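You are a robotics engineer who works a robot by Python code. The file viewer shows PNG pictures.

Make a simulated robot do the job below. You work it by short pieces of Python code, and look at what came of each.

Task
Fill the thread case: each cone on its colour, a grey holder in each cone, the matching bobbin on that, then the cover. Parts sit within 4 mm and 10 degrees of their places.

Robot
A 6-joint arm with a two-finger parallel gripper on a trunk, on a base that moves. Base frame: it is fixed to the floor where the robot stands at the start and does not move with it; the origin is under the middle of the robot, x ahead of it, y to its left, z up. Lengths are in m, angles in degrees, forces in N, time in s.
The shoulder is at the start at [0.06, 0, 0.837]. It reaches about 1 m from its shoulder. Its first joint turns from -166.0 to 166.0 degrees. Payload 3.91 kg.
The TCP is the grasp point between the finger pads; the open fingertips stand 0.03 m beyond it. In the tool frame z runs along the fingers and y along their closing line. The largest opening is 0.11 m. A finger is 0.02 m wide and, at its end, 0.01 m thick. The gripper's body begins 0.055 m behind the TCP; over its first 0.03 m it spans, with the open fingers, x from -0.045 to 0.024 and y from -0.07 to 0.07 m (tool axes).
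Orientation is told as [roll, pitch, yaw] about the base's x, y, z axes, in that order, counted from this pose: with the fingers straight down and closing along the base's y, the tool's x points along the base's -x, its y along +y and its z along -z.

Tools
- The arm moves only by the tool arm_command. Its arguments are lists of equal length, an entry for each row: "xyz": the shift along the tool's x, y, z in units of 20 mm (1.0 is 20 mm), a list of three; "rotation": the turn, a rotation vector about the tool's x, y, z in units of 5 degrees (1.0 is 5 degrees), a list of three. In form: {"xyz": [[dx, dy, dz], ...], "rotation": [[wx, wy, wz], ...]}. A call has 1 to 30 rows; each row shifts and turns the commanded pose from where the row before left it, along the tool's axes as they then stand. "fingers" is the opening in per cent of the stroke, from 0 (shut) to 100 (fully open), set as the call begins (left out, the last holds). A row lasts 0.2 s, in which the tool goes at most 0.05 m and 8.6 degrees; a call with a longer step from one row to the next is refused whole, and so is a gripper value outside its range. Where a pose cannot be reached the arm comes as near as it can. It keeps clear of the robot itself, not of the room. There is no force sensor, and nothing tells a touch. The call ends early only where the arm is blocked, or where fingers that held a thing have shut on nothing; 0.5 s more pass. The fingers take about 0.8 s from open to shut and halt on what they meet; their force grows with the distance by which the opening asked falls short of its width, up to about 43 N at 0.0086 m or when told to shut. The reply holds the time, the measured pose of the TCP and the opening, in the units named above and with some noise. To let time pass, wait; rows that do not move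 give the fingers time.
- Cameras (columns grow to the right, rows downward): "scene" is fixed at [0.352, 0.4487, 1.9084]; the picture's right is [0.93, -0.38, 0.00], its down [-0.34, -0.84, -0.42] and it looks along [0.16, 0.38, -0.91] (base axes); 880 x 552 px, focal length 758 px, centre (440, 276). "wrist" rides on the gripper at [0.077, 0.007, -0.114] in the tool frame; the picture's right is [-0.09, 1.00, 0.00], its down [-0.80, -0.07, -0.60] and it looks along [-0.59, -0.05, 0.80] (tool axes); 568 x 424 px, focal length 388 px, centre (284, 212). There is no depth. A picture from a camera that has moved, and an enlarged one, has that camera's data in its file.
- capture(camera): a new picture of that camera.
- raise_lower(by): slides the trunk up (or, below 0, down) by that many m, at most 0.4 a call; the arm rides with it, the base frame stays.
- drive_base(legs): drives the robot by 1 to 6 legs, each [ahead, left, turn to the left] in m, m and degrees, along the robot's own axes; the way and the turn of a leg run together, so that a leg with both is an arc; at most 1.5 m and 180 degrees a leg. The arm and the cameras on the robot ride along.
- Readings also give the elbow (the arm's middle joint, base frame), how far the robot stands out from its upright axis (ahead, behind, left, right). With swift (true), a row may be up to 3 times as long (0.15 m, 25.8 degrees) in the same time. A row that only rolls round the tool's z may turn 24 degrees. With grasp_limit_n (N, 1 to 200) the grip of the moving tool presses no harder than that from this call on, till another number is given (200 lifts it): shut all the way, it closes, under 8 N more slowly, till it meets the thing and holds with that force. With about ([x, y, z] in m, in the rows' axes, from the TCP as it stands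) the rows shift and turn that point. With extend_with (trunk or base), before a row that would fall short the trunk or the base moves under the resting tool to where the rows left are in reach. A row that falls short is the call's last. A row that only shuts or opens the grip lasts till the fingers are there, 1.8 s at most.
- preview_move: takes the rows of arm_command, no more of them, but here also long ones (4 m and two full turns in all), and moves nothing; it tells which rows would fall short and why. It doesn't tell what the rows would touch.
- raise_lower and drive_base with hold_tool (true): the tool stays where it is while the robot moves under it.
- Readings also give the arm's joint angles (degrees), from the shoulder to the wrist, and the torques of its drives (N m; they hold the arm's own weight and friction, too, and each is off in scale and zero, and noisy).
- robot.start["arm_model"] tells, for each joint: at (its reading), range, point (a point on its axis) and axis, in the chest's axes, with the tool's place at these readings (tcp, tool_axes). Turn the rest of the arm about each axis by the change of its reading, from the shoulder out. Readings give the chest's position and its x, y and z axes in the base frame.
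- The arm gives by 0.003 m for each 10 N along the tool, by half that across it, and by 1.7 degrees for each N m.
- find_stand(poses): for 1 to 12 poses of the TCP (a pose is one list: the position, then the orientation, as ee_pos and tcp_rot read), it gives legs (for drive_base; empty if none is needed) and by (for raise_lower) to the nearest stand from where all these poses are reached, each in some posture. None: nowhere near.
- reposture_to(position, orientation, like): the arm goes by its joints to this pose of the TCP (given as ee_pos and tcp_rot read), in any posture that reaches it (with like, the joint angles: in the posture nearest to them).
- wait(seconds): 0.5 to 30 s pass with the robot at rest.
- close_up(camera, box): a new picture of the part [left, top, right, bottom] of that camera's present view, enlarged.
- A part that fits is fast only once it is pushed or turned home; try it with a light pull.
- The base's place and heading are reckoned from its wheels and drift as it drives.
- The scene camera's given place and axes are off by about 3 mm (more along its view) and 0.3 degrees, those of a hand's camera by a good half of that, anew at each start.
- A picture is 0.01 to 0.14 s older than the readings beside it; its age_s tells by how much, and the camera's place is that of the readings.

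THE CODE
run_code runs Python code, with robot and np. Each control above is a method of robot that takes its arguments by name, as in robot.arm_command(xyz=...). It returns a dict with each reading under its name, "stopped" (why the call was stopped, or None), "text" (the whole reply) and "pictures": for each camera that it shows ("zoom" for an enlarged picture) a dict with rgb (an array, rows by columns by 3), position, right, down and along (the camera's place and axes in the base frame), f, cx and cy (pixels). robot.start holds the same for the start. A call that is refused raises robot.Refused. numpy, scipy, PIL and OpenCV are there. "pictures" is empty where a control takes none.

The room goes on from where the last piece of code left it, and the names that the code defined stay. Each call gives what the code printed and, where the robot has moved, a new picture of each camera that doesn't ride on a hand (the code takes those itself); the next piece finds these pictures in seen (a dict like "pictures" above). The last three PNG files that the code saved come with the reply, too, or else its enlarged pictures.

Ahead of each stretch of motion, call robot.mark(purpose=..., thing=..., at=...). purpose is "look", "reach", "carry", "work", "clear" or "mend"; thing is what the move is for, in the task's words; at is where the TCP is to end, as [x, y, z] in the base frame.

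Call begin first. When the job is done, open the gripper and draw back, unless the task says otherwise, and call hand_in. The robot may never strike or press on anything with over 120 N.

Request:
begin()

```text
The code runs in /workdir/runs/start0.
time_s: 0.0
ee_pos: [0.5554, 0.2242, 1.0575]
tcp_rot: [-0.1, 0.1, 0.0]
opening: 0.1102
joint angles: [-31.3, 30.7, 0.0, 46.4, 0.0, 102.9, 31.3]
joint torques: [0.94, -19.24, -0.41, -8.58, -1.39, 0.1, -0.06]
elbow: [0.2091, 0.0916, 1.2323]
trunk travel left (down, up): [-0.252, 0.288]
robot x, y, heading: [-0.0017, -0.0003, 0.2]
stands out: [0.604, 0.28, 0.331, 0.28]
chest position: [0.0016, 0.0014, 0.8365]
chest axes: [[1.0, 0.0, -0.001], [0.0, 1.0, -0.0009], [0.001, 0.0009, 1.0]]
at 0 s; pictures: scene
```

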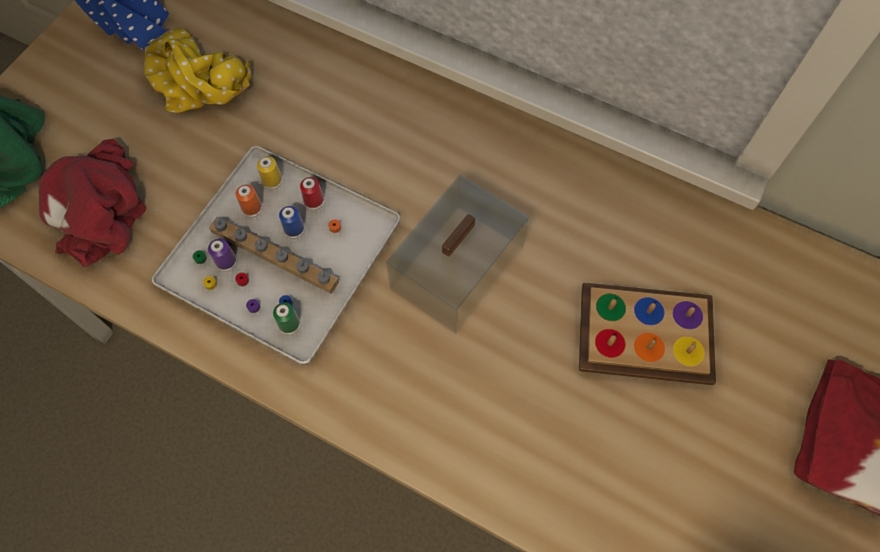

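```python
import json
from PIL import Image
s=robot.start
for k,v in s.items():
    if k!='pictures': print(k,':',v)
p=s['pictures']['scene']
print({k:v for k,v in p.items() if k!='rgb'})
a=robot.close_up(camera='scene',box=[140,130,420,380])
b=robot.close_up(camera='scene',box=[565,270,735,400])
c=robot.close_up(camera='scene',box=[370,160,550,340])
for n,x in zip('abc',(a,b,c)):
    z=x['pictures']['zoom']; print(z['rgb'].shape,{k:v for k,v in z.items() if k!='rgb'})
    Image.fromarray(z['rgb']).save(n+'.png')
```

```text
stopped : None
text : time_s: 0.0
ee_pos: [0.5554, 0.2242, 1.0575]
tcp_rot: [-0.1, 0.1, 0.0]
opening: 0.1102
joint angles: [-31.3, 30.7, 0.0, 46.4, 0.0, 102.9, 31.3]
joint torques: [0.94, -19.24, -0.41, -8.58, -1.39, 0.1, -0.06]
elbow: [0.2091, 0.0916, 1.2323]
trunk travel left (down, up): [-0.252, 0.288]
robot x, y, heading: [-0.0017, -0.0003, 0.2]
stands out: [0.604, 0.28, 0.331, 0.28]
chest position: [0.0016, 0.0014, 0.8365]
chest axes: [[1.0, 0.0, -0.001], [0.0, 1.0, -0.0009], [0.001, 0.0009, 1.0]]
time_s : 0.0
ee_pos : [0.5554, 0.2242, 1.0575]
tcp_rot : [-0.1, 0.1, 0.0]
opening : 0.1102
joint angles : [-31.3, 30.7, 0.0, 46.4, 0.0, 102.9, 31.3]
joint torques : [0.94, -19.24, -0.41, -8.58, -1.39, 0.1, -0.06]
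elbow : [0.2091, 0.0916, 1.2323]
trunk travel left (down, up) : [-0.252, 0.288]
robot x, y, heading : [-0.0017, -0.0003, 0.2]
stands out : [0.604, 0.28, 0.331, 0.28]
chest position : [0.0016, 0.0014, 0.8365]
chest axes : [[1.0, 0.0, -0.001], [0.0, 1.0, -0.0009], [0.001, 0.0009, 1.0]]
arm_model : {'at': [-31.27, 30.67, 0.0, 46.4, -0.01, 102.93, 31.27], 'range': [[-164.0, 164.0], [-84.0, 118.0], [0.0, 0.0], [2.0, 152.0], [-164.0, 164.0], [-115.0, 115.0], [-172.0, 172.0]], 'point': [[0.0593, -0.0006, -0.1798], [0.0592, -0.0007, 0.0002], [0.1153, 0.0334, 0.1112], [0.2095, 0.0905, 0.3958], [0.315, 0.1546, 0.373], [0.5527, 0.2228, 0.428], [0.5528, 0.2228, 0.358]], 'axis': [[0.001, 0.0009, -1.0], [-0.5191, 0.8547, 0.0002], [0.0, 0.0, 0.0], [-0.5191, 0.8547, 0.0002], [0.8328, 0.5058, 0.225], [-0.5191, 0.8547, 0.0001], [0.001, 0.0008, -1.0]], 'slides': [False, False, False, False, False, False, False], 'tcp': [0.5529, 0.2229, 0.223], 'tool_axes': [[-1.0, 0.0, -0.001], [0.0, 1.0, 0.0008], [0.001, 0.0008, -1.0]]}
{'position': array([0.352 , 0.4487, 1.9084]), 'right': array([ 0.9257, -0.3783,  0.    ]), 'down': array([-0.3441, -0.8421, -0.4153]), 'along': array([ 0.1571,  0.3845, -0.9097]), 'f': 758.3, 'cx': 440.0, 'cy': 276.0, 'age_s': 0.072}
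(552, 880, 3) {'position': array([0.352 , 0.4487, 1.9084]), 'right': array([ 0.9257, -0.3783,  0.    ]), 'down': array([-0.3441, -0.8421, -0.4153]), 'along': array([ 0.1571,  0.3845, -0.9097]), 'f': 1674.3, 'cx': 793.3, 'cy': 322.4, 'age_s': 0.072}
(552, 880, 3) {'position': array([0.352 , 0.4487, 1.9084]), 'right': array([ 0.9257, -0.3783,  0.    ]), 'down': array([-0.3441, -0.8421, -0.4153]), 'along': array([ 0.1571,  0.3845, -0.9097]), 'f': 3219.9, 'cx': -451.7, 'cy': 25.5, 'age_s': 0.072}
(552, 880, 3) {'position': array([0.352 , 0.4487, 1.9084]), 'right': array([ 0.9257, -0.3783,  0.    ]), 'down': array([-0.3441, -0.8421, -0.4153]), 'along': array([ 0.1571,  0.3845, -0.9097]), 'f': 2325.5, 'cx': 378.7, 'cy': 355.7, 'age_s': 0.072}
at 0 s; pictures: a.png, b.png, c.png
```

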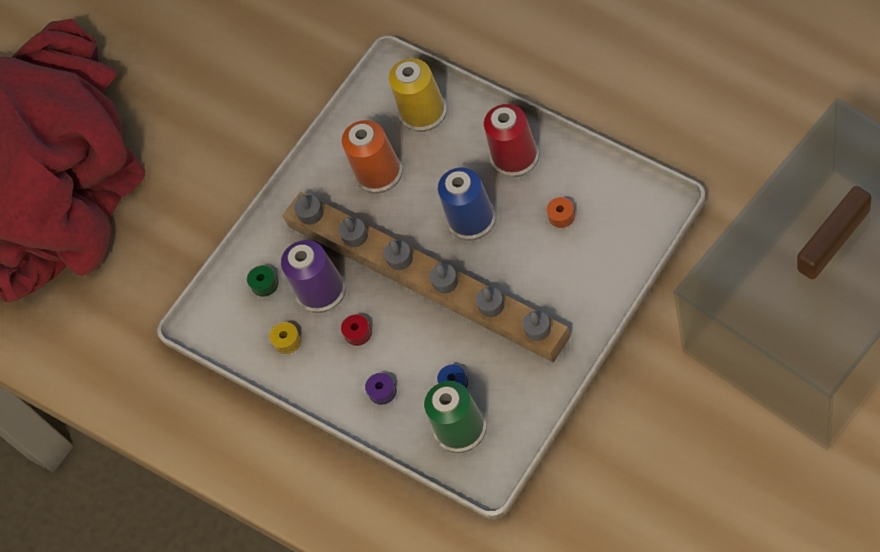

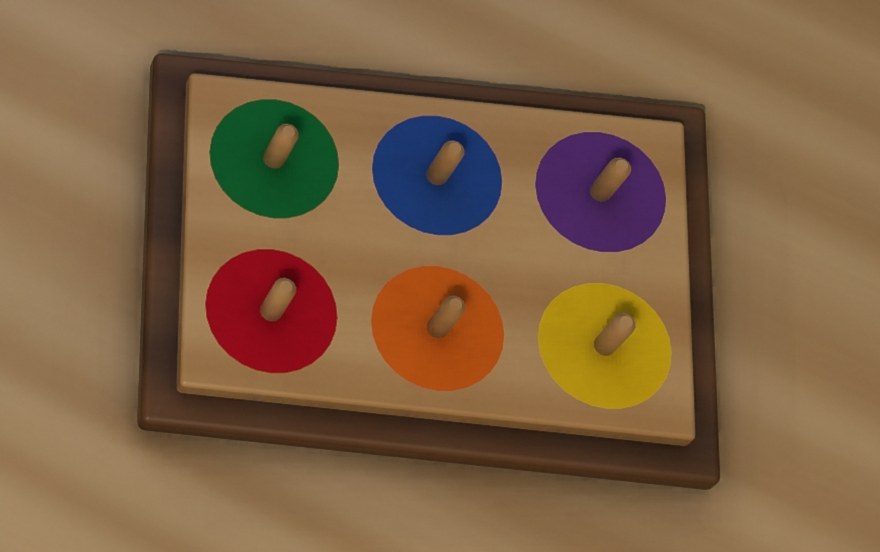

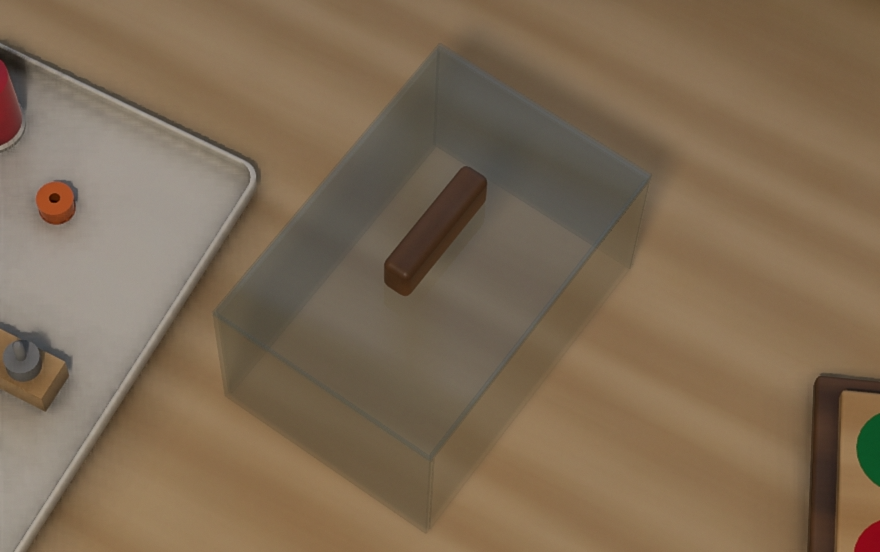

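```python
w=robot.capture(camera='wrist'); z=w['pictures']['wrist']; print({k:v for k,v in z.items() if k!='rgb'})
Image.fromarray(z['rgb']).save('w.png')
a=robot.close_up(camera='scene',box=[180,200,327,292])
b=robot.close_up(camera='scene',box=[220,250,367,342])
Image.fromarray(a['pictures']['zoom']['rgb']).save('a.png')
Image.fromarray(b['pictures']['zoom']['rgb']).save('b.png')
def ray(p,u,v):
    d=np.array(p['along'])+np.array(p['right'])*(u-p['cx'])/p['f']+np.array(p['down'])*(v-p['cy'])/p['f']
    return np.array(p['position']),d/np.linalg.norm(d)
def bp(p,u,v,z):
    o,d=ray(p,u,v); return o+d*(z-o[2])/d[2]
def proj(p,X):
    d=np.asarray(X,float)-p['position']
    zz=d@p['along']
    return np.stack([p['cx']+p['f']*(d@p['right'])/zz,p['cy']+p['f']*(d@p['down'])/zz],-1)
S0=robot.start['pictures']['scene']
for zt in (0.7,0.75,0.8):
    print(zt,[bp(S0,*uv,zt).round(3) for uv in [(0,260),(525,551),(256,147),(400,213),(306,363),(153,279),(648,333),(458,270)]])
```

```text
{'position': array([0.4784, 0.2315, 1.1722]), 'right': array([ 0.088 ,  0.9961, -0.0018]), 'down': array([ 0.8016, -0.0697,  0.5938]), 'along': array([ 0.5914, -0.0538, -0.8046]), 'f': 388.5, 'cx': 284.0, 'cy': 212.0, 'age_s': 0.067}
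0.7 [array([-0.148,  1.283,  0.7  ]), array([0.507, 0.491, 0.7  ]), array([0.339, 1.341, 0.7  ]), array([0.541, 1.104, 0.7  ]), array([0.294, 0.896, 0.7  ]), array([0.094, 1.144, 0.7  ]), array([0.847, 0.728, 0.7  ]), array([0.594, 0.958, 0.7  ])]
0.75 [array([-0.127,  1.248,  0.75 ]), array([0.501, 0.489, 0.75 ]), array([0.34 , 1.304, 0.75 ]), array([0.533, 1.077, 0.75 ]), array([0.296, 0.878, 0.75 ]), array([0.105, 1.115, 0.75 ]), array([0.826, 0.716, 0.75 ]), array([0.584, 0.937, 0.75 ])]
0.8 [array([-0.107,  1.214,  0.8  ]), array([0.494, 0.487, 0.8  ]), array([0.34 , 1.267, 0.8  ]), array([0.525, 1.05 , 0.8  ]), array([0.299, 0.859, 0.8  ]), array([0.115, 1.086, 0.8  ]), array([0.806, 0.705, 0.8  ]), array([0.574, 0.916, 0.8  ])]
at 0 s; pictures: w.png, a.png, b.png
```

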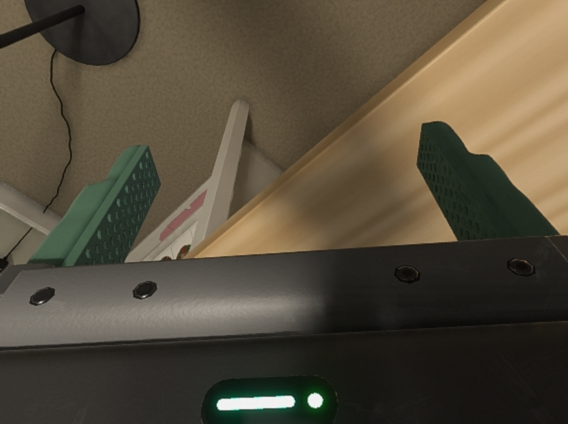

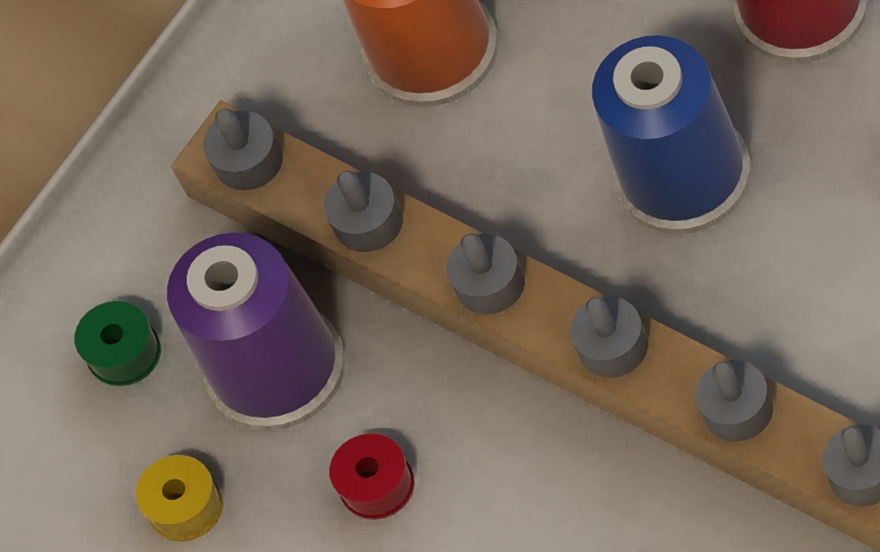

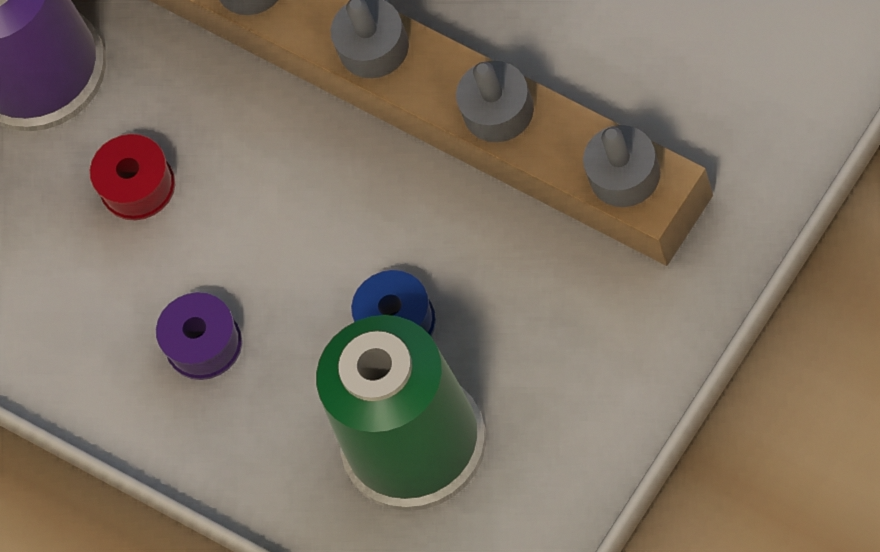

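```python
W0=w['pictures']['wrist']
a=robot.close_up(camera='wrist',box=[170,0,520,262]); A=a['pictures']['zoom']
Image.fromarray(A['rgb']).save('a.png'); print(A['rgb'].shape,{k:v for k,v in A.items() if k!='rgb'})
b=robot.close_up(camera='scene',box=[0,220,530,552]); B=b['pictures']['zoom']
Image.fromarray(B['rgb']).save('b.png'); print({k:v for k,v in B.items() if k!='rgb'})
print(a['text'])
for i in range(5):
    r=robot.capture(camera='wrist'); print(r.get('ee_pos'),r.get('tcp_rot'),r['pictures']['wrist']['position'],r['pictures']['wrist']['along'],r.get('time_s'))
print(r.keys())
```

```text
(424, 568, 3) {'position': array([0.4784, 0.2315, 1.1722]), 'right': array([ 0.088 ,  0.9961, -0.0018]), 'down': array([ 0.8016, -0.0697,  0.5938]), 'along': array([ 0.5914, -0.0538, -0.8046]), 'f': 628.7, 'cx': 185.3, 'cy': 343.1, 'age_s': 0.067}
{'position': array([0.352 , 0.4487, 1.9084]), 'right': array([ 0.9257, -0.3783,  0.    ]), 'down': array([-0.3441, -0.8421, -0.4153]), 'along': array([ 0.1571,  0.3845, -0.9097]), 'f': 1259.1, 'cx': 730.6, 'cy': 93.7, 'age_s': 0.072}
1.62 times; it has an f, cx and cy of its own
None None [0.4784 0.2315 1.1722] [ 0.5914 -0.0538 -0.8046] None
None None [0.4784 0.2315 1.1722] [ 0.5914 -0.0538 -0.8046] None
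None None [0.4784 0.2315 1.1722] [ 0.5914 -0.0538 -0.8046] None
None None [0.4784 0.2315 1.1722] [ 0.5914 -0.0538 -0.8046] None
None None [0.4784 0.2315 1.1722] [ 0.5914 -0.0538 -0.8046] None
dict_keys(['stopped', 'text', 'taken', 'pictures'])
at 0 s; pictures: a.png, b.png
```

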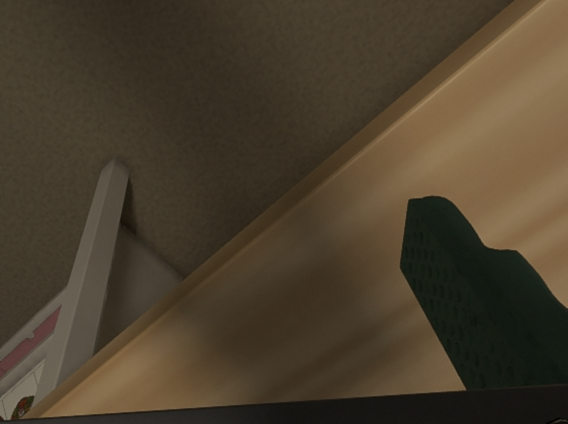

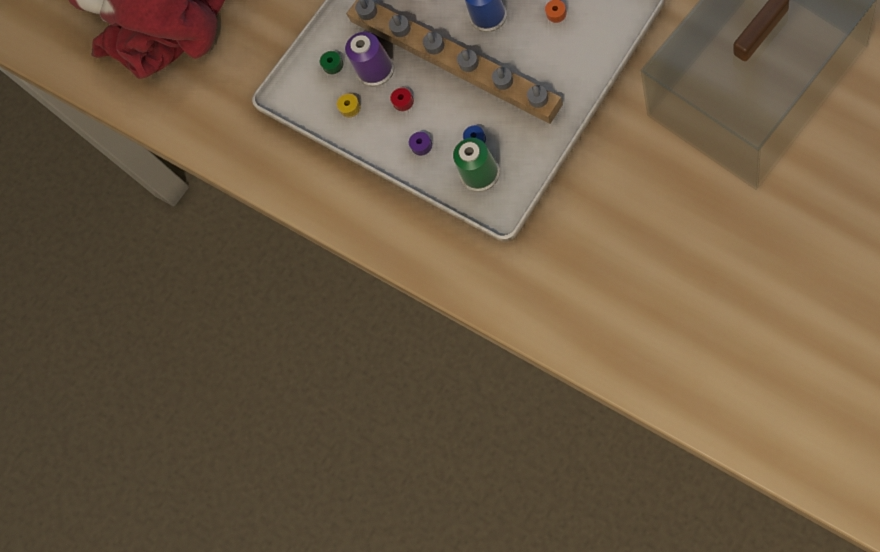

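```python
for zt in (0.66,0.68,0.7,0.72,0.74,0.76,0.78,0.8):
    p1=bp(B,0,62,zt);p2=bp(B,880,547,zt)
    e=(p2-p1)/np.linalg.norm(p2-p1); n=np.array([-e[1],e[0],0])
    print(zt,np.degrees(np.arctan2(n[1],n[0])).round(2),(p1@n).round(4),[(bp(A,*uv,zt)@n).round(4) for uv in [(547,0),(47,415)]])
print('leg',bp(B,178,200,0),bp(A,115,165,0),'lamp',bp(W0,85,20,0))
from scipy.spatial.transform import Rotation as Rot
from scipy.optimize import least_squares
AM=robot.start['arm_model']
R0=np.diag([-1.,1,-1])
def rpy2R(r): return Rot.from_euler('xyz',r,degrees=True).as_matrix()@R0
def R2rpy(R): return Rot.from_matrix(R@R0.T).as_euler('xyz',degrees=True)
def fk(q):
    R=np.eye(3);t=np.zeros(3)
    for i in range(7):
        ax=np.array(AM['axis'][i]);
        if np.linalg.norm(ax)<.5: continue
        ax=ax/np.linalg.norm(ax);p=np.array(AM['point'][i])
        Ri=Rot.from_rotvec(ax*np.radians(q[i]-AM['at'][i])).as_matrix()
        t=t+R@(p-Ri@p);R=R@Ri
    return R@np.array(AM['tcp'])+t,R@np.array(AM['tool_axes']).T
def ik(P,R,q0=None):
    q0=np.array(AM['at'] if q0 is None else q0,float);idx=[0,1,3,4,5,6]
    def f(x):
        q=q0.copy();q[idx]=x;p,r=fk(q)
        return np.r_[(p-P)*1000,np.degrees(Rot.from_matrix(r@R.T).as_rotvec())*5]
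    lo=np.array(AM['range'])[idx,0];hi=np.array(AM['range'])[idx,1]
    s=least_squares(f,np.clip(q0[idx],lo+.1,hi-.1),bounds=(lo,hi));q=q0.copy();q[idx]=s.x
    return q,np.abs(s.fun).max()
for dz in (-0.25,-0.15,-0.05,0.05,0.15):
    print(dz,[(r,)+tuple(ik(np.array([0.06+r,0,dz]),R0)[0][[1,3,5]].round())+(round(ik(np.array([0.06+r,0,dz]),R0)[1],1),) for r in (0.4,0.5,0.6,0.7,0.75,0.78)])
zt=0.74
pts={'yc':(270,182),'gb':(199,257),'yb':(210,282),'gc':(287,324),'ob':(335,226),'case_p':(688,315),'case_y':(689,351),'case_g':(611,307),'case_r':(610,343),'cover':(458,262)}
PP={k:bp(S0,*v,zt) for k,v in pts.items()}
nn=np.array([np.cos(np.radians(39.6)),np.sin(np.radians(39.6)),0]);ee=np.array([nn[1],-nn[0],0])
for k,v in PP.items(): print(k,v.round(3),round(v@ee,3),round(v@nn,3))
poses=[[*PP[k][:2],z,0,0,y] for k,z,y in [('yc',.78,40),('yc',.95,40),('gb',.77,40),('case_p',.8,20),('case_p',1.0,20),('case_y',.8,20),('case_y',1.0,20),('gc',.8,40),('gc',.95,40)]]
print(robot.find_stand(poses=[[float(x) for x in p] for p in poses])['text'])
```

```text
0.66 39.67 0.7146 [np.float64(0.7487), np.float64(0.7467)]
0.68 39.67 0.7121 [np.float64(0.7396), np.float64(0.7377)]
0.7 39.67 0.7095 [np.float64(0.7305), np.float64(0.7287)]
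0.72 39.67 0.707 [np.float64(0.7215), np.float64(0.7197)]
0.74 39.67 0.7045 [np.float64(0.7124), np.float64(0.7107)]
0.76 39.67 0.702 [np.float64(0.7033), np.float64(0.7017)]
0.78 39.67 0.6995 [np.float64(0.6942), np.float64(0.6926)]
0.8 39.67 0.697 [np.float64(0.6851), np.float64(0.6836)]
leg [-2.10012033e-01  1.41715019e+00 -2.22044605e-16] [0.90562262 0.05621801 0.        ] lamp [ 0.63884021 -0.334314    0.        ]
-0.25 [(0.4, np.float64(52.0), np.float64(106.0), np.float64(22.0), np.float64(0.0)), (0.5, np.float64(57.0), np.float64(88.0), np.float64(35.0), np.float64(0.0)), (0.6, np.float64(64.0), np.float64(68.0), np.float64(48.0), np.float64(0.0)), (0.7, np.float64(74.0), np.float64(43.0), np.float64(63.0), np.float64(0.0)), (0.75, np.float64(82.0), np.float64(25.0), np.float64(73.0), np.float64(0.0)), (0.78, np.float64(89.0), np.float64(9.0), np.float64(82.0), np.float64(0.0))]
-0.15 [(0.4, np.float64(37.0), np.float64(106.0), np.float64(37.0), np.float64(0.0)), (0.5, np.float64(45.0), np.float64(88.0), np.float64(47.0), np.float64(0.0)), (0.6, np.float64(55.0), np.float64(68.0), np.float64(57.0), np.float64(0.0)), (0.7, np.float64(66.0), np.float64(43.0), np.float64(71.0), np.float64(0.0)), (0.75, np.float64(75.0), np.float64(25.0), np.float64(81.0), np.float64(0.0)), (0.78, np.float64(82.0), np.float64(9.0), np.float64(89.0), np.float64(0.0))]
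-0.05 [(0.4, np.float64(25.0), np.float64(102.0), np.float64(53.0), np.float64(0.0)), (0.5, np.float64(36.0), np.float64(84.0), np.float64(60.0), np.float64(0.0)), (0.6, np.float64(47.0), np.float64(64.0), np.float64(69.0), np.float64(0.0)), (0.7, np.float64(60.0), np.float64(38.0), np.float64(82.0), np.float64(0.0)), (0.75, np.float64(70.0), np.float64(18.0), np.float64(92.0), np.float64(0.0)), (0.78, np.float64(78.0), np.float64(2.0), np.float64(100.0), np.float64(3.4))]
0.05 [(0.4, np.float64(17.0), np.float64(94.0), np.float64(70.0), np.float64(0.0)), (0.5, np.float64(29.0), np.float64(77.0), np.float64(74.0), np.float64(0.0)), (0.6, np.float64(42.0), np.float64(57.0), np.float64(82.0), np.float64(0.0)), (0.7, np.float64(57.0), np.float64(28.0), np.float64(95.0), np.float64(0.0)), (0.75, np.float64(70.0), np.float64(2.0), np.float64(108.0), np.float64(1.3)), (0.78, np.float64(71.0), np.float64(2.0), np.float64(104.0), np.float64(19.7))]
0.15 [(0.4, np.float64(12.0), np.float64(82.0), np.float64(86.0), np.float64(0.0)), (0.5, np.float64(25.0), np.float64(66.0), np.float64(89.0), np.float64(0.0)), (0.6, np.float64(39.0), np.float64(44.0), np.float64(96.0), np.float64(0.0)), (0.7, np.float64(60.0), np.float64(7.0), np.float64(113.0), np.float64(0.0)), (0.75, np.float64(63.0), np.float64(2.0), np.float64(111.0), np.float64(24.9)), (0.78, np.float64(64.0), np.float64(2.0), np.float64(108.0), np.float64(41.7))]
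yc [0.341 1.23  0.74 ] -0.73 1.047
gb [0.185 1.132 0.74 ] -0.754 0.864
yb [0.19  1.079 0.74 ] -0.71 0.834
gc [0.288 0.957 0.74 ] -0.554 0.832
ob [0.42  1.101 0.74 ] -0.58 1.026
case_p [0.907 0.722 0.74 ] 0.022 1.159
case_y [0.877 0.666 0.74 ] 0.046 1.1
case_g [0.796 0.783 0.74 ] -0.096 1.112
case_r [0.765 0.727 0.74 ] -0.073 1.052
cover [0.592 0.955 0.74 ] -0.359 1.065
legs: [[0.3, 0.675, 0.0]]
by: 0.0
at 0 s; pictures: scene
```

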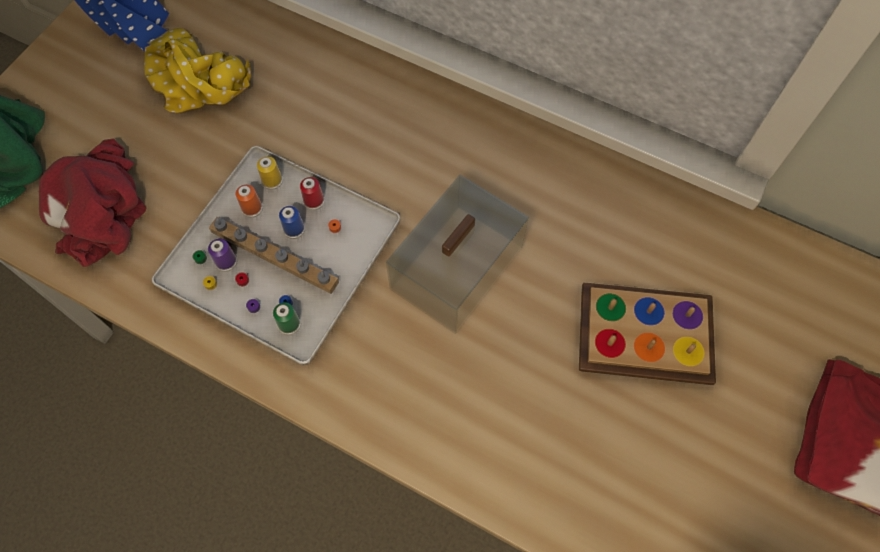

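```python
# keep sharp scene tiles of the untouched layout
TILES={}
def szoom(cx,cy,wd=147):
    h=wd*552/880
    return robot.close_up(camera='scene',box=[cx-wd/2,cy-h/2,cx+wd/2,cy+h/2])['pictures']['zoom']
for k,c in dict(far=(285,195),left=(245,250),near=(285,298),right=(320,250),caseT=(649,322),caseB=(649,345),covT=(458,215),covB=(458,290)).items():
    TILES[k]=szoom(*c)
TILES['case']=szoom(649,333,175);TILES['cover']=szoom(458,253,260)
th=np.radians(39.6)
tgt=(-0.28*ee+0.47*nn)[:2]
c_,s_=np.cos(-th/2),np.sin(-th/2)
al=np.array([[c_,-s_],[s_,c_]])@tgt/(np.sin(th/2)/(th/2))
end=np.r_[tgt,0]+0.555*nn-0.224*ee+[0,0,1.177]
print(tgt,al,end)
robot.mark(purpose='reach',thing='cones on the tray',at=[float(x) for x in end])
r=robot.raise_lower(by=0.12);print(r['text'])
r=robot.drive_base(legs=[[float(al[0]),float(al[1]),39.6]]);print(r['text'],r['stopped'],r['pictures'].keys())
last=r
W1=robot.capture(camera='wrist')['pictures']['wrist']
Image.fromarray(W1['rgb']).save('w.png')
```

```text
[0.18366251 0.51533298] [0.3543788  0.43118451] [0.46851438 1.04169826 1.177     ]
time_s: 2.0
ee_pos: [0.5552, 0.2256, 1.177]
tcp_rot: [-0.1, 0.1, 0.0]
opening: 0.1102
joint angles: [-31.3, 30.7, 0.0, 46.6, 0.0, 102.8, 31.3]
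joint torques: [0.72, -19.53, -0.22, -9.06, -1.42, 0.15, -0.01]
elbow: [0.2091, 0.0911, 1.3494]
trunk travel left (down, up): [-0.372, 0.168]
robot x, y, heading: [-0.0017, -0.0003, 0.2]
stands out: [0.605, 0.28, 0.332, 0.28]
chest position: [0.0011, 0.0007, 0.9575]
chest axes: [[1.0, 0.0, -0.001], [0.0, 1.0, -0.0009], [0.001, 0.0009, 1.0]]
time_s: 5.4
ee_pos: [0.4889, 1.0481, 1.1775]
tcp_rot: [-0.1, 0.0, 39.6]
opening: 0.1102
joint angles: [-31.3, 30.7, 0.0, 46.4, 0.0, 103.0, 31.3]
joint torques: [0.83, -19.32, -0.52, -9.09, -1.35, 0.15, -0.03]
elbow: [0.3114, 0.7236, 1.3527]
trunk travel left (down, up): [-0.372, 0.168]
robot x, y, heading: [0.1996, 0.5179, 39.6]
stands out: [0.605, 0.28, 0.332, 0.28]
chest position: [0.2045, 0.5211, 0.9565]
chest axes: [[0.7704, 0.6375, -0.0011], [-0.6375, 0.7704, -0.0009], [0.0003, 0.0014, 1.0]] None dict_keys([])
at 5 s; pictures: scene, w.png
```

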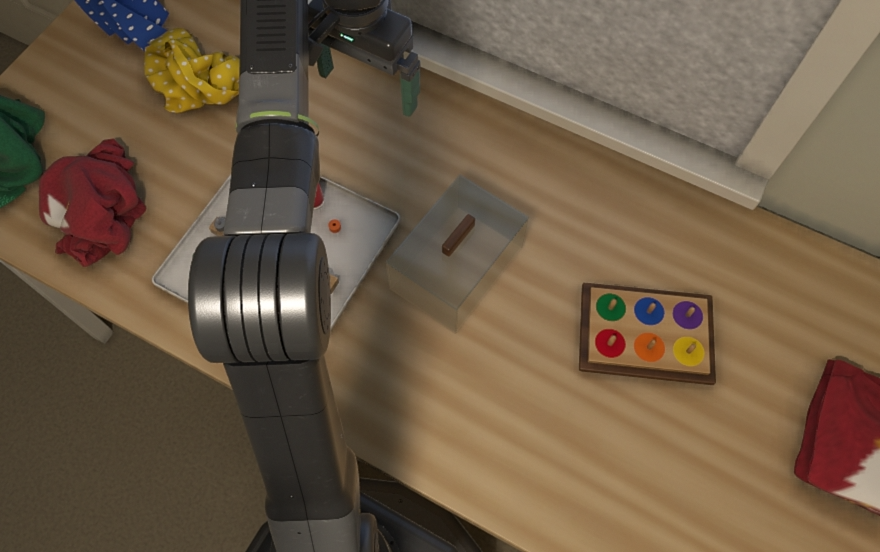

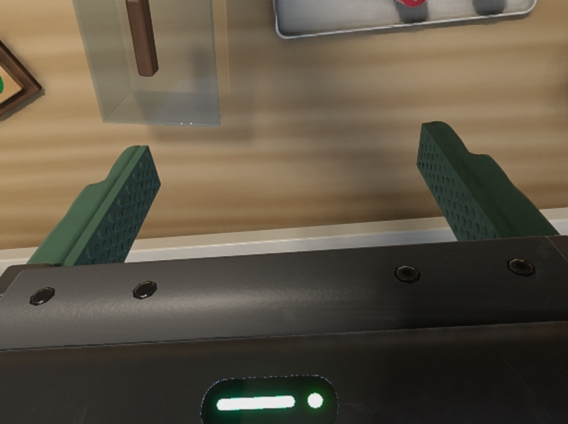

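```python
for n,k in zip('abc',('far','near','right')): Image.fromarray(TILES[k]['rgb']).save(n+'.png')
```

```text
at 5 s; pictures: a.png, b.png, c.png
```

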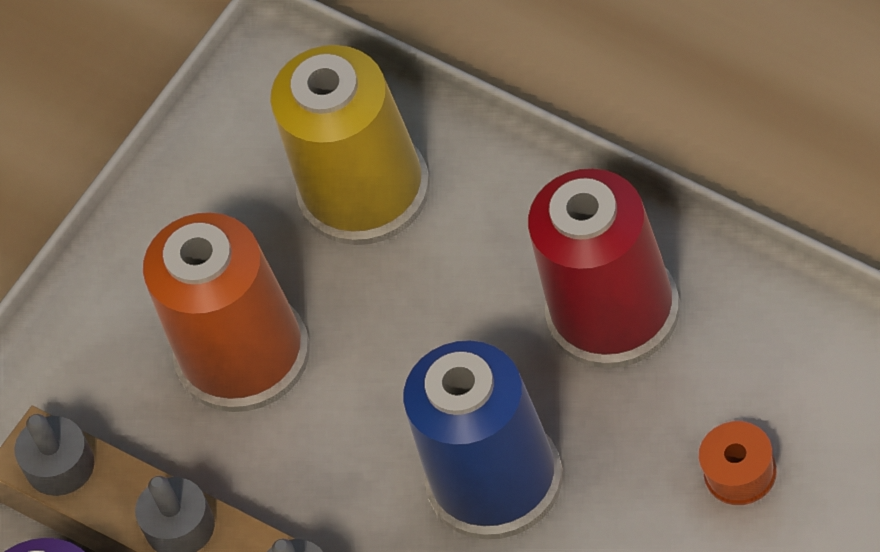

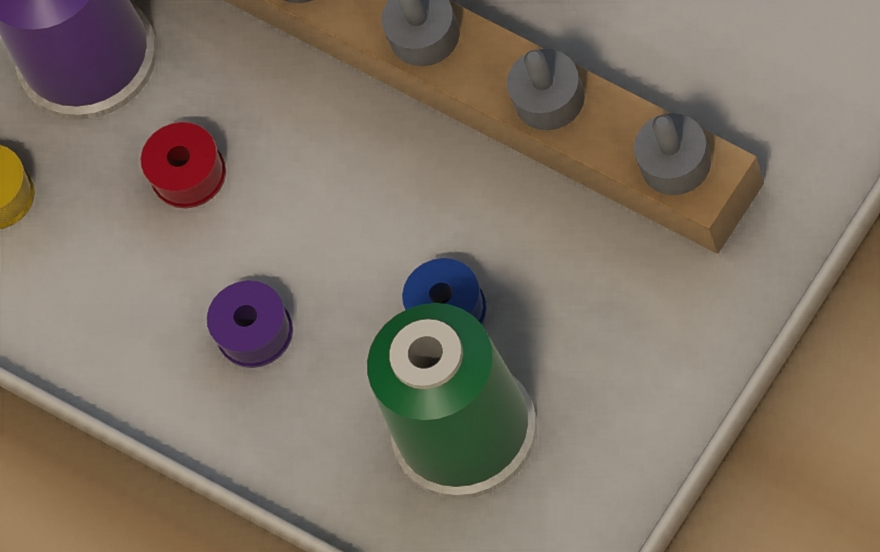

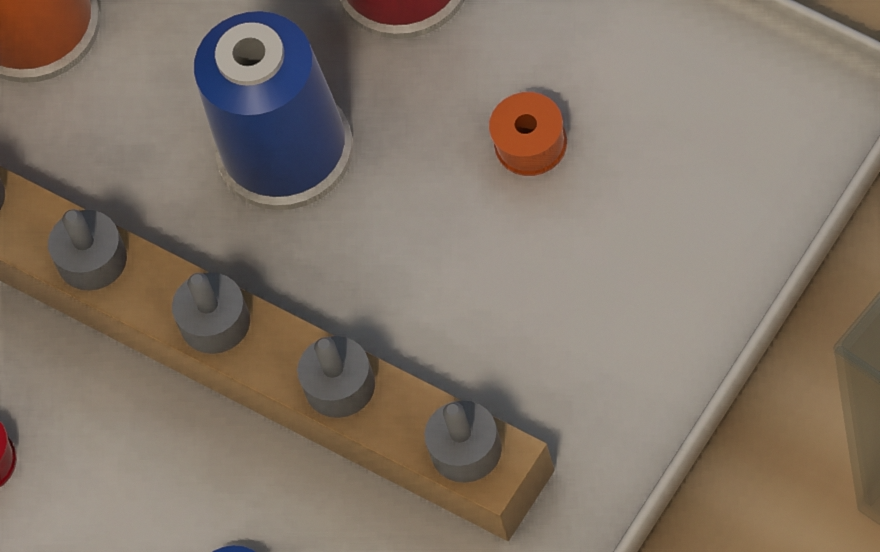

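```python
for n,k in zip('def',('left','case','cover')): Image.fromarray(TILES[k]['rgb']).save(n+'.png')
```

```text
at 5 s; pictures: d.png, e.png, f.png
```

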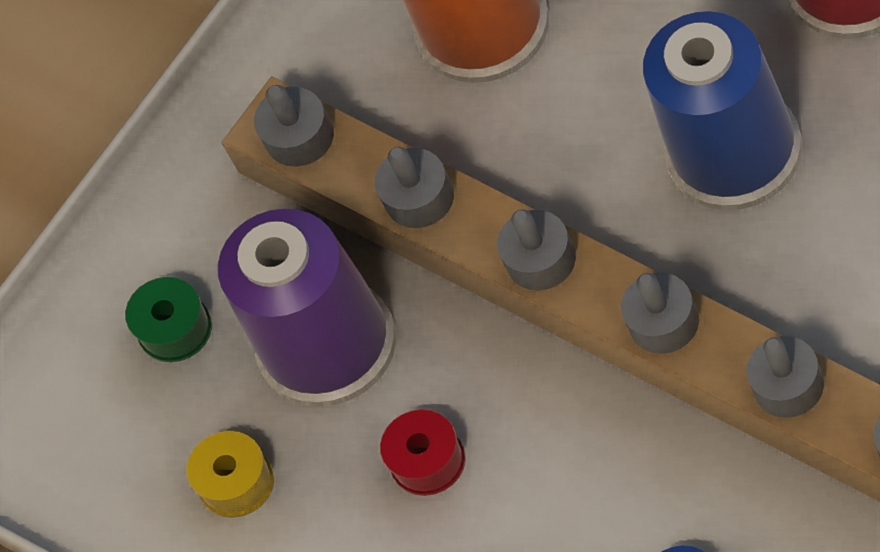

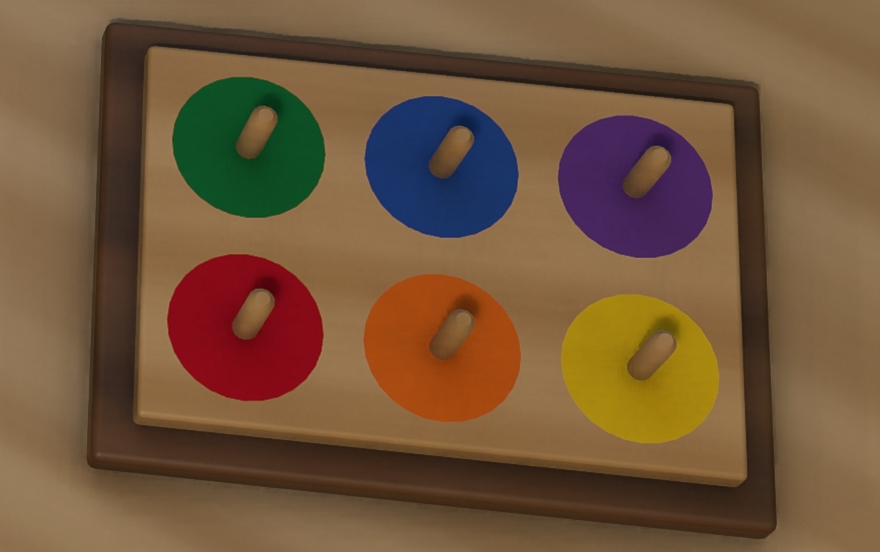

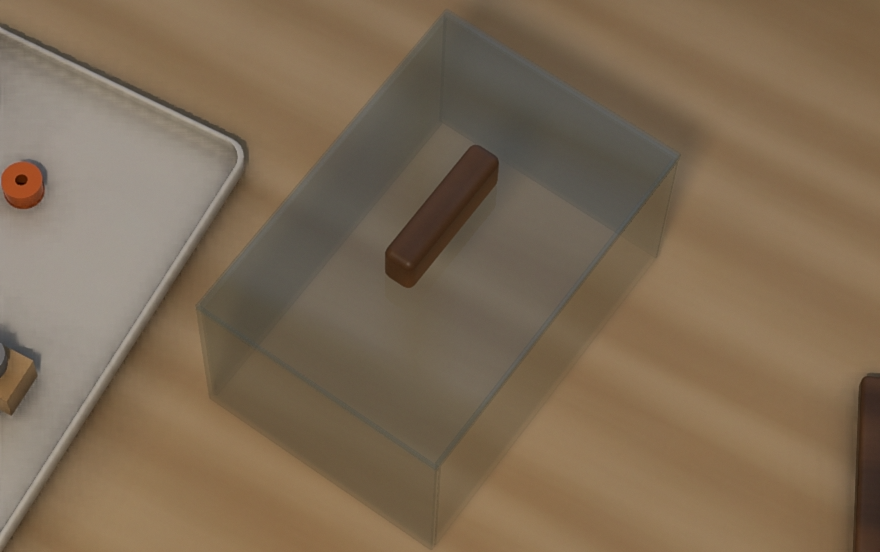

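```python
import cv2
from scipy.ndimage import map_coordinates, gaussian_filter
np.set_printoptions(suppress=True,precision=4,linewidth=170)
def smooth(p,s=0.8):
    if '_sm' not in p: p['_sm']=gaussian_filter(p['rgb'].astype(np.float32),(s,s,0))
    return p['_sm']
def samp(im,uv):
    return np.stack([map_coordinates(im[...,c],[uv[...,1]-.5,uv[...,0]-.5],order=1,mode='nearest') for c in range(3)],-1)
def circ(c,r,a,ax=None):
    e1,e2=np.array([1.,0,0]),np.array([0,1.,0])
    if ax is not None:
        e1=e1-ax*(e1@ax);e1/=np.linalg.norm(e1);e2=np.cross(ax,e1)
    return np.asarray(c)+r*(np.cos(a)[:,None]*e1+np.sin(a)[:,None]*e2)
def bpN(p,uv,z):
    uv=np.asarray(uv,float)
    M=np.linalg.inv(np.array([p['right'],p['down'],p['along']]))
    d=np.c_[(uv[:,0]-p['cx'])/p['f'],(uv[:,1]-p['cy'])/p['f'],np.ones(len(uv))]@M.T
    return p['position']+d*((z-p['position'][2])/d[:,2])[:,None]
def edges(p,uv,n,w,ming=1.5):
    im=smooth(p);H,Wd=im.shape[:2]
    ts=np.arange(-w,w+.01,.25)
    P=uv[:,None,:]+ts[None,:,None]*n[:,None,:]
    g=np.linalg.norm(samp(im,P+.5*n[:,None,:])-samp(im,P-.5*n[:,None,:]),axis=-1)
    k=g.argmax(1);gm=g.max(1)
    wt=np.clip(g-0.6*gm[:,None],0,None)*(np.abs(np.arange(len(ts))[None]-k[:,None])<=8)
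    t=(wt*ts).sum(1)/(wt.sum(1)+1e-9)
    E=uv+t[:,None]*n
    ok=(gm>ming)&(k>0)&(k<len(ts)-1)&(E[:,0]>2)&(E[:,0]<Wd-2)&(E[:,1]>2)&(E[:,1]<H-2)
    return E,ok
def fitc(p,c,r,ws=(6,3,2.5),ang=None,fixr=False,ming=1.5):
    c=np.array(c,float)
    a=np.linspace(0,2*np.pi,120,endpoint=False) if ang is None else np.radians(ang)
    for w in ws:
        uv=proj(p,circ(c,r,a));t=proj(p,circ(c,r,a+1e-3))-uv
        n=np.c_[t[:,1],-t[:,0]];n/=np.linalg.norm(n,axis=1)[:,None]
        E,ok=edges(p,uv,n,w,ming);E=E[ok]
        if len(E)<8: return dict(c=c,r=r,rms=9,n=0,E=E)
        X=bpN(p,E,c[2]);px=np.linalg.norm(c-p['position'])/p['f']
        f=lambda x:(np.hypot(X[:,0]-x[0],X[:,1]-x[1])-(r if fixr else x[2]))/px
        s=least_squares(f,[c[0],c[1]]+([] if fixr else [r]),loss='cauchy',f_scale=.6,x_scale=1e-3)
        c[:2]=s.x[:2]
        if not fixr: r=s.x[2]
    inl=np.abs(s.fun)<1.2
    return dict(c=c,r=r,rms=float(np.sqrt(np.mean(s.fun[inl]**2))) if inl.any() else 9,n=inl.sum()/len(a),E=E[inl])
def draw(p,circles=(),pts=(),name='o.png',scale=1,lines=()):
    im=cv2.resize(p['rgb'],None,fx=scale,fy=scale,interpolation=cv2.INTER_CUBIC).copy()
    for c in circles:
        uv=proj(p,circ(c[0],c[1],np.linspace(0,2*np.pi,60,endpoint=False),c[2] if len(c)>2 else None))*scale-.5
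        for q in uv:
            x,y=int(round(q[0])),int(round(q[1]))
            if 0<=x<im.shape[1] and 0<=y<im.shape[0]: im[y,x]=(0,255,255)
    for X in pts:
        q=proj(p,X)*scale-.5;cv2.drawMarker(im,(int(round(q[0])),int(round(q[1]))),(255,0,255),cv2.MARKER_CROSS,9,1)
    for X,Y in lines:
        q=proj(p,X)*scale-.5;q2=proj(p,Y)*scale-.5
        cv2.line(im,tuple(int(v*16) for v in q),tuple(int(v*16) for v in q2),(0,255,255),1,cv2.LINE_AA,4)
    if name: Image.fromarray(im).save(name)
    return im
ZT=0.76
cone_px={'yellow':('far',(324,81),(362,184)),'orange':('far',(196,251),(241,347)),'red':('far',(583,206),(612,303)),'blue':('far',(459,381),(494,473)),'green':('near',(426,352),(464,425)),'purple':('left',(272,252),(324,337))}
OBS=[]  # (name, picture, edge points)
SC={}
for k,(t,top,bot) in cone_px.items():
    p=TILES[t]
    f=fitc(p,bp(p,*top,ZT+.062),.009);h=fitc(p,f['c'],.0045,ws=(4,3));SC['cone_'+k]=(p,f)
    cb=bp(p,*bot,ZT+.006);a0=np.degrees(np.arctan2(*(p['position']-cb)[[1,0]]))
    g=fitc(p,cb,.018,ang=a0+np.linspace(-80,80,60),ws=(5,3,2))
    o,d=ray(p,*proj(p,f['c']));tt=((g['c']-o)[:2]@d[:2])/(d[:2]@d[:2]);X=o+tt*d
    print(k,f['c'],round(f['r'],4),f['n'],round(h['r'],4),'base',g['c'],round(g['r'],4),g['n'],'top',X)
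bob_px={'orange':('right',(526,124)),'red':('near',(178,156)),'purple':('near',(245,315)),'blue':('near',(441,293)),'green':('left',(162,310)),'yellow':('left',(224,465))}
for k,(t,top) in bob_px.items():
    p=TILES[t];f=fitc(p,bp(p,*top,ZT+.016),.0102,ws=(4,3,2));h=fitc(p,f['c'],.003,ws=(4,3));SC['bob_'+k]=(p,h)
    print(k,f['c'],round(f['r'],4),f['n'],h['c'],round(h['r'],4))
hol_px=[('left',(289,118)),('left',(410,180)),('left',(533,242)),('right',(208,305)),('right',(334,369)),('right',(460,434))]
for i,(t,top) in enumerate(hol_px):
    p=TILES[t];f=fitc(p,bp(p,*top,ZT+.035),.0097,ws=(4,3,2));SC['hol%d'%i]=(p,f)
    print(i,f['c'],round(f['r'],4),f['n'])
spot_px={'green':(249,147),'blue':(442,167),'purple':(635,186),'red':(245,327),'orange':(442,348),'yellow':(640,368)}
for k,uv in spot_px.items():
    p=TILES['case'];f=fitc(p,bp(p,*uv,ZT+.02),.024);SC['spot_'+k]=(p,f)
    print(k,f['c'],round(f['r'],4),f['n'],f['rms'])
p=TILES['cover']
for t,b_ in [((197,305),(209,396)),((437,468),(433,549)),((681,156),(659,255)),((446,10),(441,118))]:
    cb=bp(p,*b_,ZT);o,d=ray(p,*t);tt=((cb-o)[:2]@d[:2])/(d[:2]@d[:2]);print(cb,o+tt*d)
def wzoom(cx,cy,wd):
    h=wd*424/568
    cx=min(max(cx,wd/2),568-wd/2);cy=min(max(cy,h/2),424-h/2)
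    return robot.close_up(camera='wrist',box=[float(cx-wd/2),float(cy-h/2),float(cx+wd/2),float(cy+h/2)])['pictures']['zoom']
W1a=wzoom(160,70,190);W1b=wzoom(405,60,280)
Image.fromarray(W1a['rgb']).save('a.png');Image.fromarray(W1b['rgb']).save('b.png')
G1=szoom(368,70,147);Image.fromarray(G1['rgb']).save('c.png')
```

```text
yellow [0.3463 1.2146 0.822 ] 0.0092 1.0 0.0045 base [0.3463 1.2174 0.766 ] 0.0177 1.0 top [0.3463 1.2174 0.8182]
orange [0.2976 1.1745 0.822 ] 0.0092 0.95 0.0044 base [0.2975 1.1771 0.766 ] 0.0177 1.0 top [0.2974 1.1771 0.8182]
red [0.4012 1.1477 0.822 ] 0.0092 0.975 0.0045 base [0.4014 1.1503 0.766 ] 0.0177 1.0 top [0.4014 1.1503 0.8181]
blue [0.3525 1.1076 0.822 ] 0.0092 0.9166666666666666 0.0044 base [0.3525 1.11   0.766 ] 0.0177 1.0 top [0.3525 1.11   0.8182]
green [0.2925 0.9451 0.822 ] 0.0092 0.9083333333333333 0.0045 base [0.2923 0.947  0.766 ] 0.0178 0.9833333333333333 top [0.2922 0.947  0.8181]
purple [0.2285 1.0921 0.822 ] 0.0092 0.9333333333333333 0.0045 base [0.2281 1.0945 0.766 ] 0.0178 0.9666666666666667 top [0.228  1.0944 0.8181]
orange [0.4181 1.0835 0.776 ] 0.0104 0.9583333333333334 [0.418  1.0836 0.776 ] 0.0031
red [0.2446 1.0471 0.776 ] 0.0103 0.975 [0.2446 1.0471 0.776 ] 0.0031
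purple [0.2482 0.9946 0.776 ] 0.0104 0.9583333333333334 [0.2482 0.9947 0.776 ] 0.0031
blue [0.2989 0.981  0.776 ] 0.0103 0.6916666666666667 [0.2989 0.981  0.776 ] 0.0031
green [0.1903 1.1132 0.776 ] 0.0103 0.9833333333333333 [0.1903 1.1132 0.776 ] 0.0031
yellow [0.194  1.0607 0.776 ] 0.0103 0.9833333333333333 [0.1939 1.0608 0.776 ] 0.0031
0 [0.2409 1.1472 0.795 ] 0.0097 0.8916666666666667
1 [0.2667 1.1157 0.795 ] 0.0097 0.9166666666666666
2 [0.2925 1.0843 0.795 ] 0.0097 0.9333333333333333
3 [0.3183 1.0529 0.795 ] 0.0097 1.0
4 [0.3441 1.0214 0.795 ] 0.0097 0.9916666666666667
5 [0.3699 0.99   0.795 ] 0.0097 0.9916666666666667
green [0.7801 0.7706 0.78  ] 0.0243 1.0 0.14052852401526642
blue [0.8338 0.7413 0.78  ] 0.0243 1.0 0.14276775767015773
purple [0.8875 0.7121 0.78  ] 0.0243 1.0 0.13469625266328658
red [0.7508 0.7168 0.78  ] 0.0242 1.0 0.14800455646750602
orange [0.8045 0.6876 0.78  ] 0.0243 1.0 0.14542405140418665
yellow [0.8582 0.6583 0.78  ] 0.0243 1.0 0.16521525806905052
[0.4649 0.9445 0.76  ] [0.4656 0.9444 0.8624]
[0.5355 0.83   0.76  ] [0.5353 0.8301 0.8627]
[0.7006 0.9314 0.76  ] [0.7007 0.9314 0.8621]
[0.6301 1.0453 0.76  ] [0.6302 1.0452 0.8632]
at 5 s; pictures: a.png, b.png, c.png
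```

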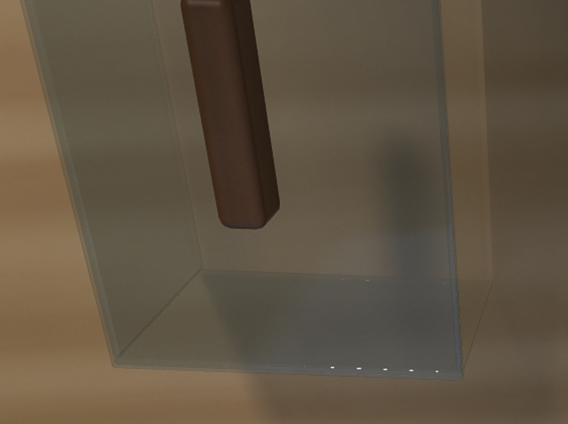

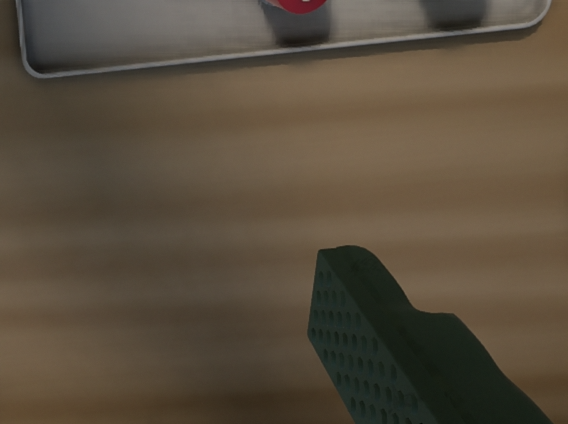

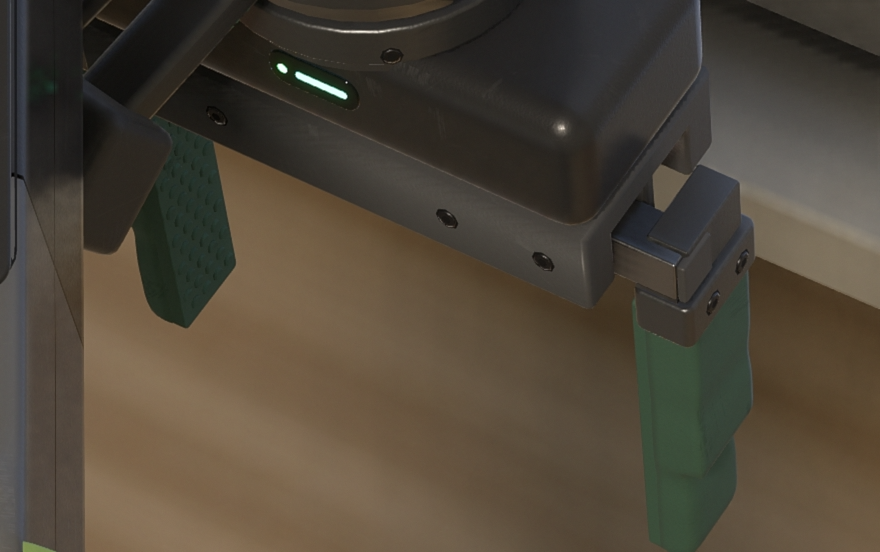

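```python
for z in (0.84,0.85,0.86,0.87,0.88):
    a1,a2=bp(W1a,112,367,z),bp(W1a,463,380,z)
    b1,b2=bp(TILES['cover'],681,156,z),bp(TILES['cover'],446,10,z)
    t1,t2=bp(W1b,27,73,z-.092),bp(W1b,544,21,z-.092)
    s1=bp(TILES['cover'],243,155,z-.092);s2=bp(S0,256,146.5,z-.092)
    print(z,a1-b1,a2-b2,t1-s1,t2-s2)
P=np.array(last['ee_pos']);R=rpy2R(last['tcp_rot'])
tips=[P+R@np.array([sx*.01,sy*.0551,.03]) for sx in(-1,1) for sy in (-1,1)]
draw(G1,pts=tips,name='a.png')
print('cam in tool',R.T@(W1['position']-P),R.T@W1['right'],R.T@W1['down'],R.T@W1['along'])
R_=rpy2R(robot.start['tcp_rot']);print('cam in tool',R_.T@(W0['position']-robot.start['ee_pos']),R_.T@W0['right'],R_.T@W0['down'],R_.T@W0['along'])
FL=wzoom(130,180,130);FR=wzoom(450,160,130)
im=np.hstack([draw(FL,pts=tips,name=None),draw(FR,pts=tips,name=None)]);Image.fromarray(im).save('b.png')
```

```text
0.84 [ 0.0054 -0.0113 -0.    ] [-0.0005 -0.006  -0.    ] [-0.0064 -0.0071  0.    ] [-0.0235  0.003   0.    ]
0.85 [ 0.0023 -0.0051  0.    ] [-0.0025 -0.0014  0.    ] [-0.0066 -0.0028  0.    ] [-0.0216  0.0048  0.    ]
0.86 [-0.0007  0.0012 -0.    ] [-0.0045  0.0032 -0.    ] [-0.0069  0.0014  0.    ] [-0.0197  0.0066  0.    ]
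0.87 [-0.0038  0.0074  0.    ] [-0.0065  0.0079  0.    ] [-0.0072  0.0057  0.    ] [-0.0178  0.0083  0.    ]
0.88 [-0.0068  0.0137 -0.    ] [-0.0085  0.0125 -0.    ] [-0.0075  0.01    0.    ] [-0.0159  0.0101  0.    ]
cam in tool [ 0.0771  0.0065 -0.1149] [-0.0857  0.9964 -0.001 ] [-0.8035 -0.0697 -0.5912] [-0.589  -0.0498  0.8066]
cam in tool [ 0.0772  0.0071 -0.1146] [-0.088   0.9961 -0.0001] [-0.8006 -0.0707 -0.5951] [-0.5928 -0.0524  0.8037]
at 5 s; pictures: a.png, b.png
```

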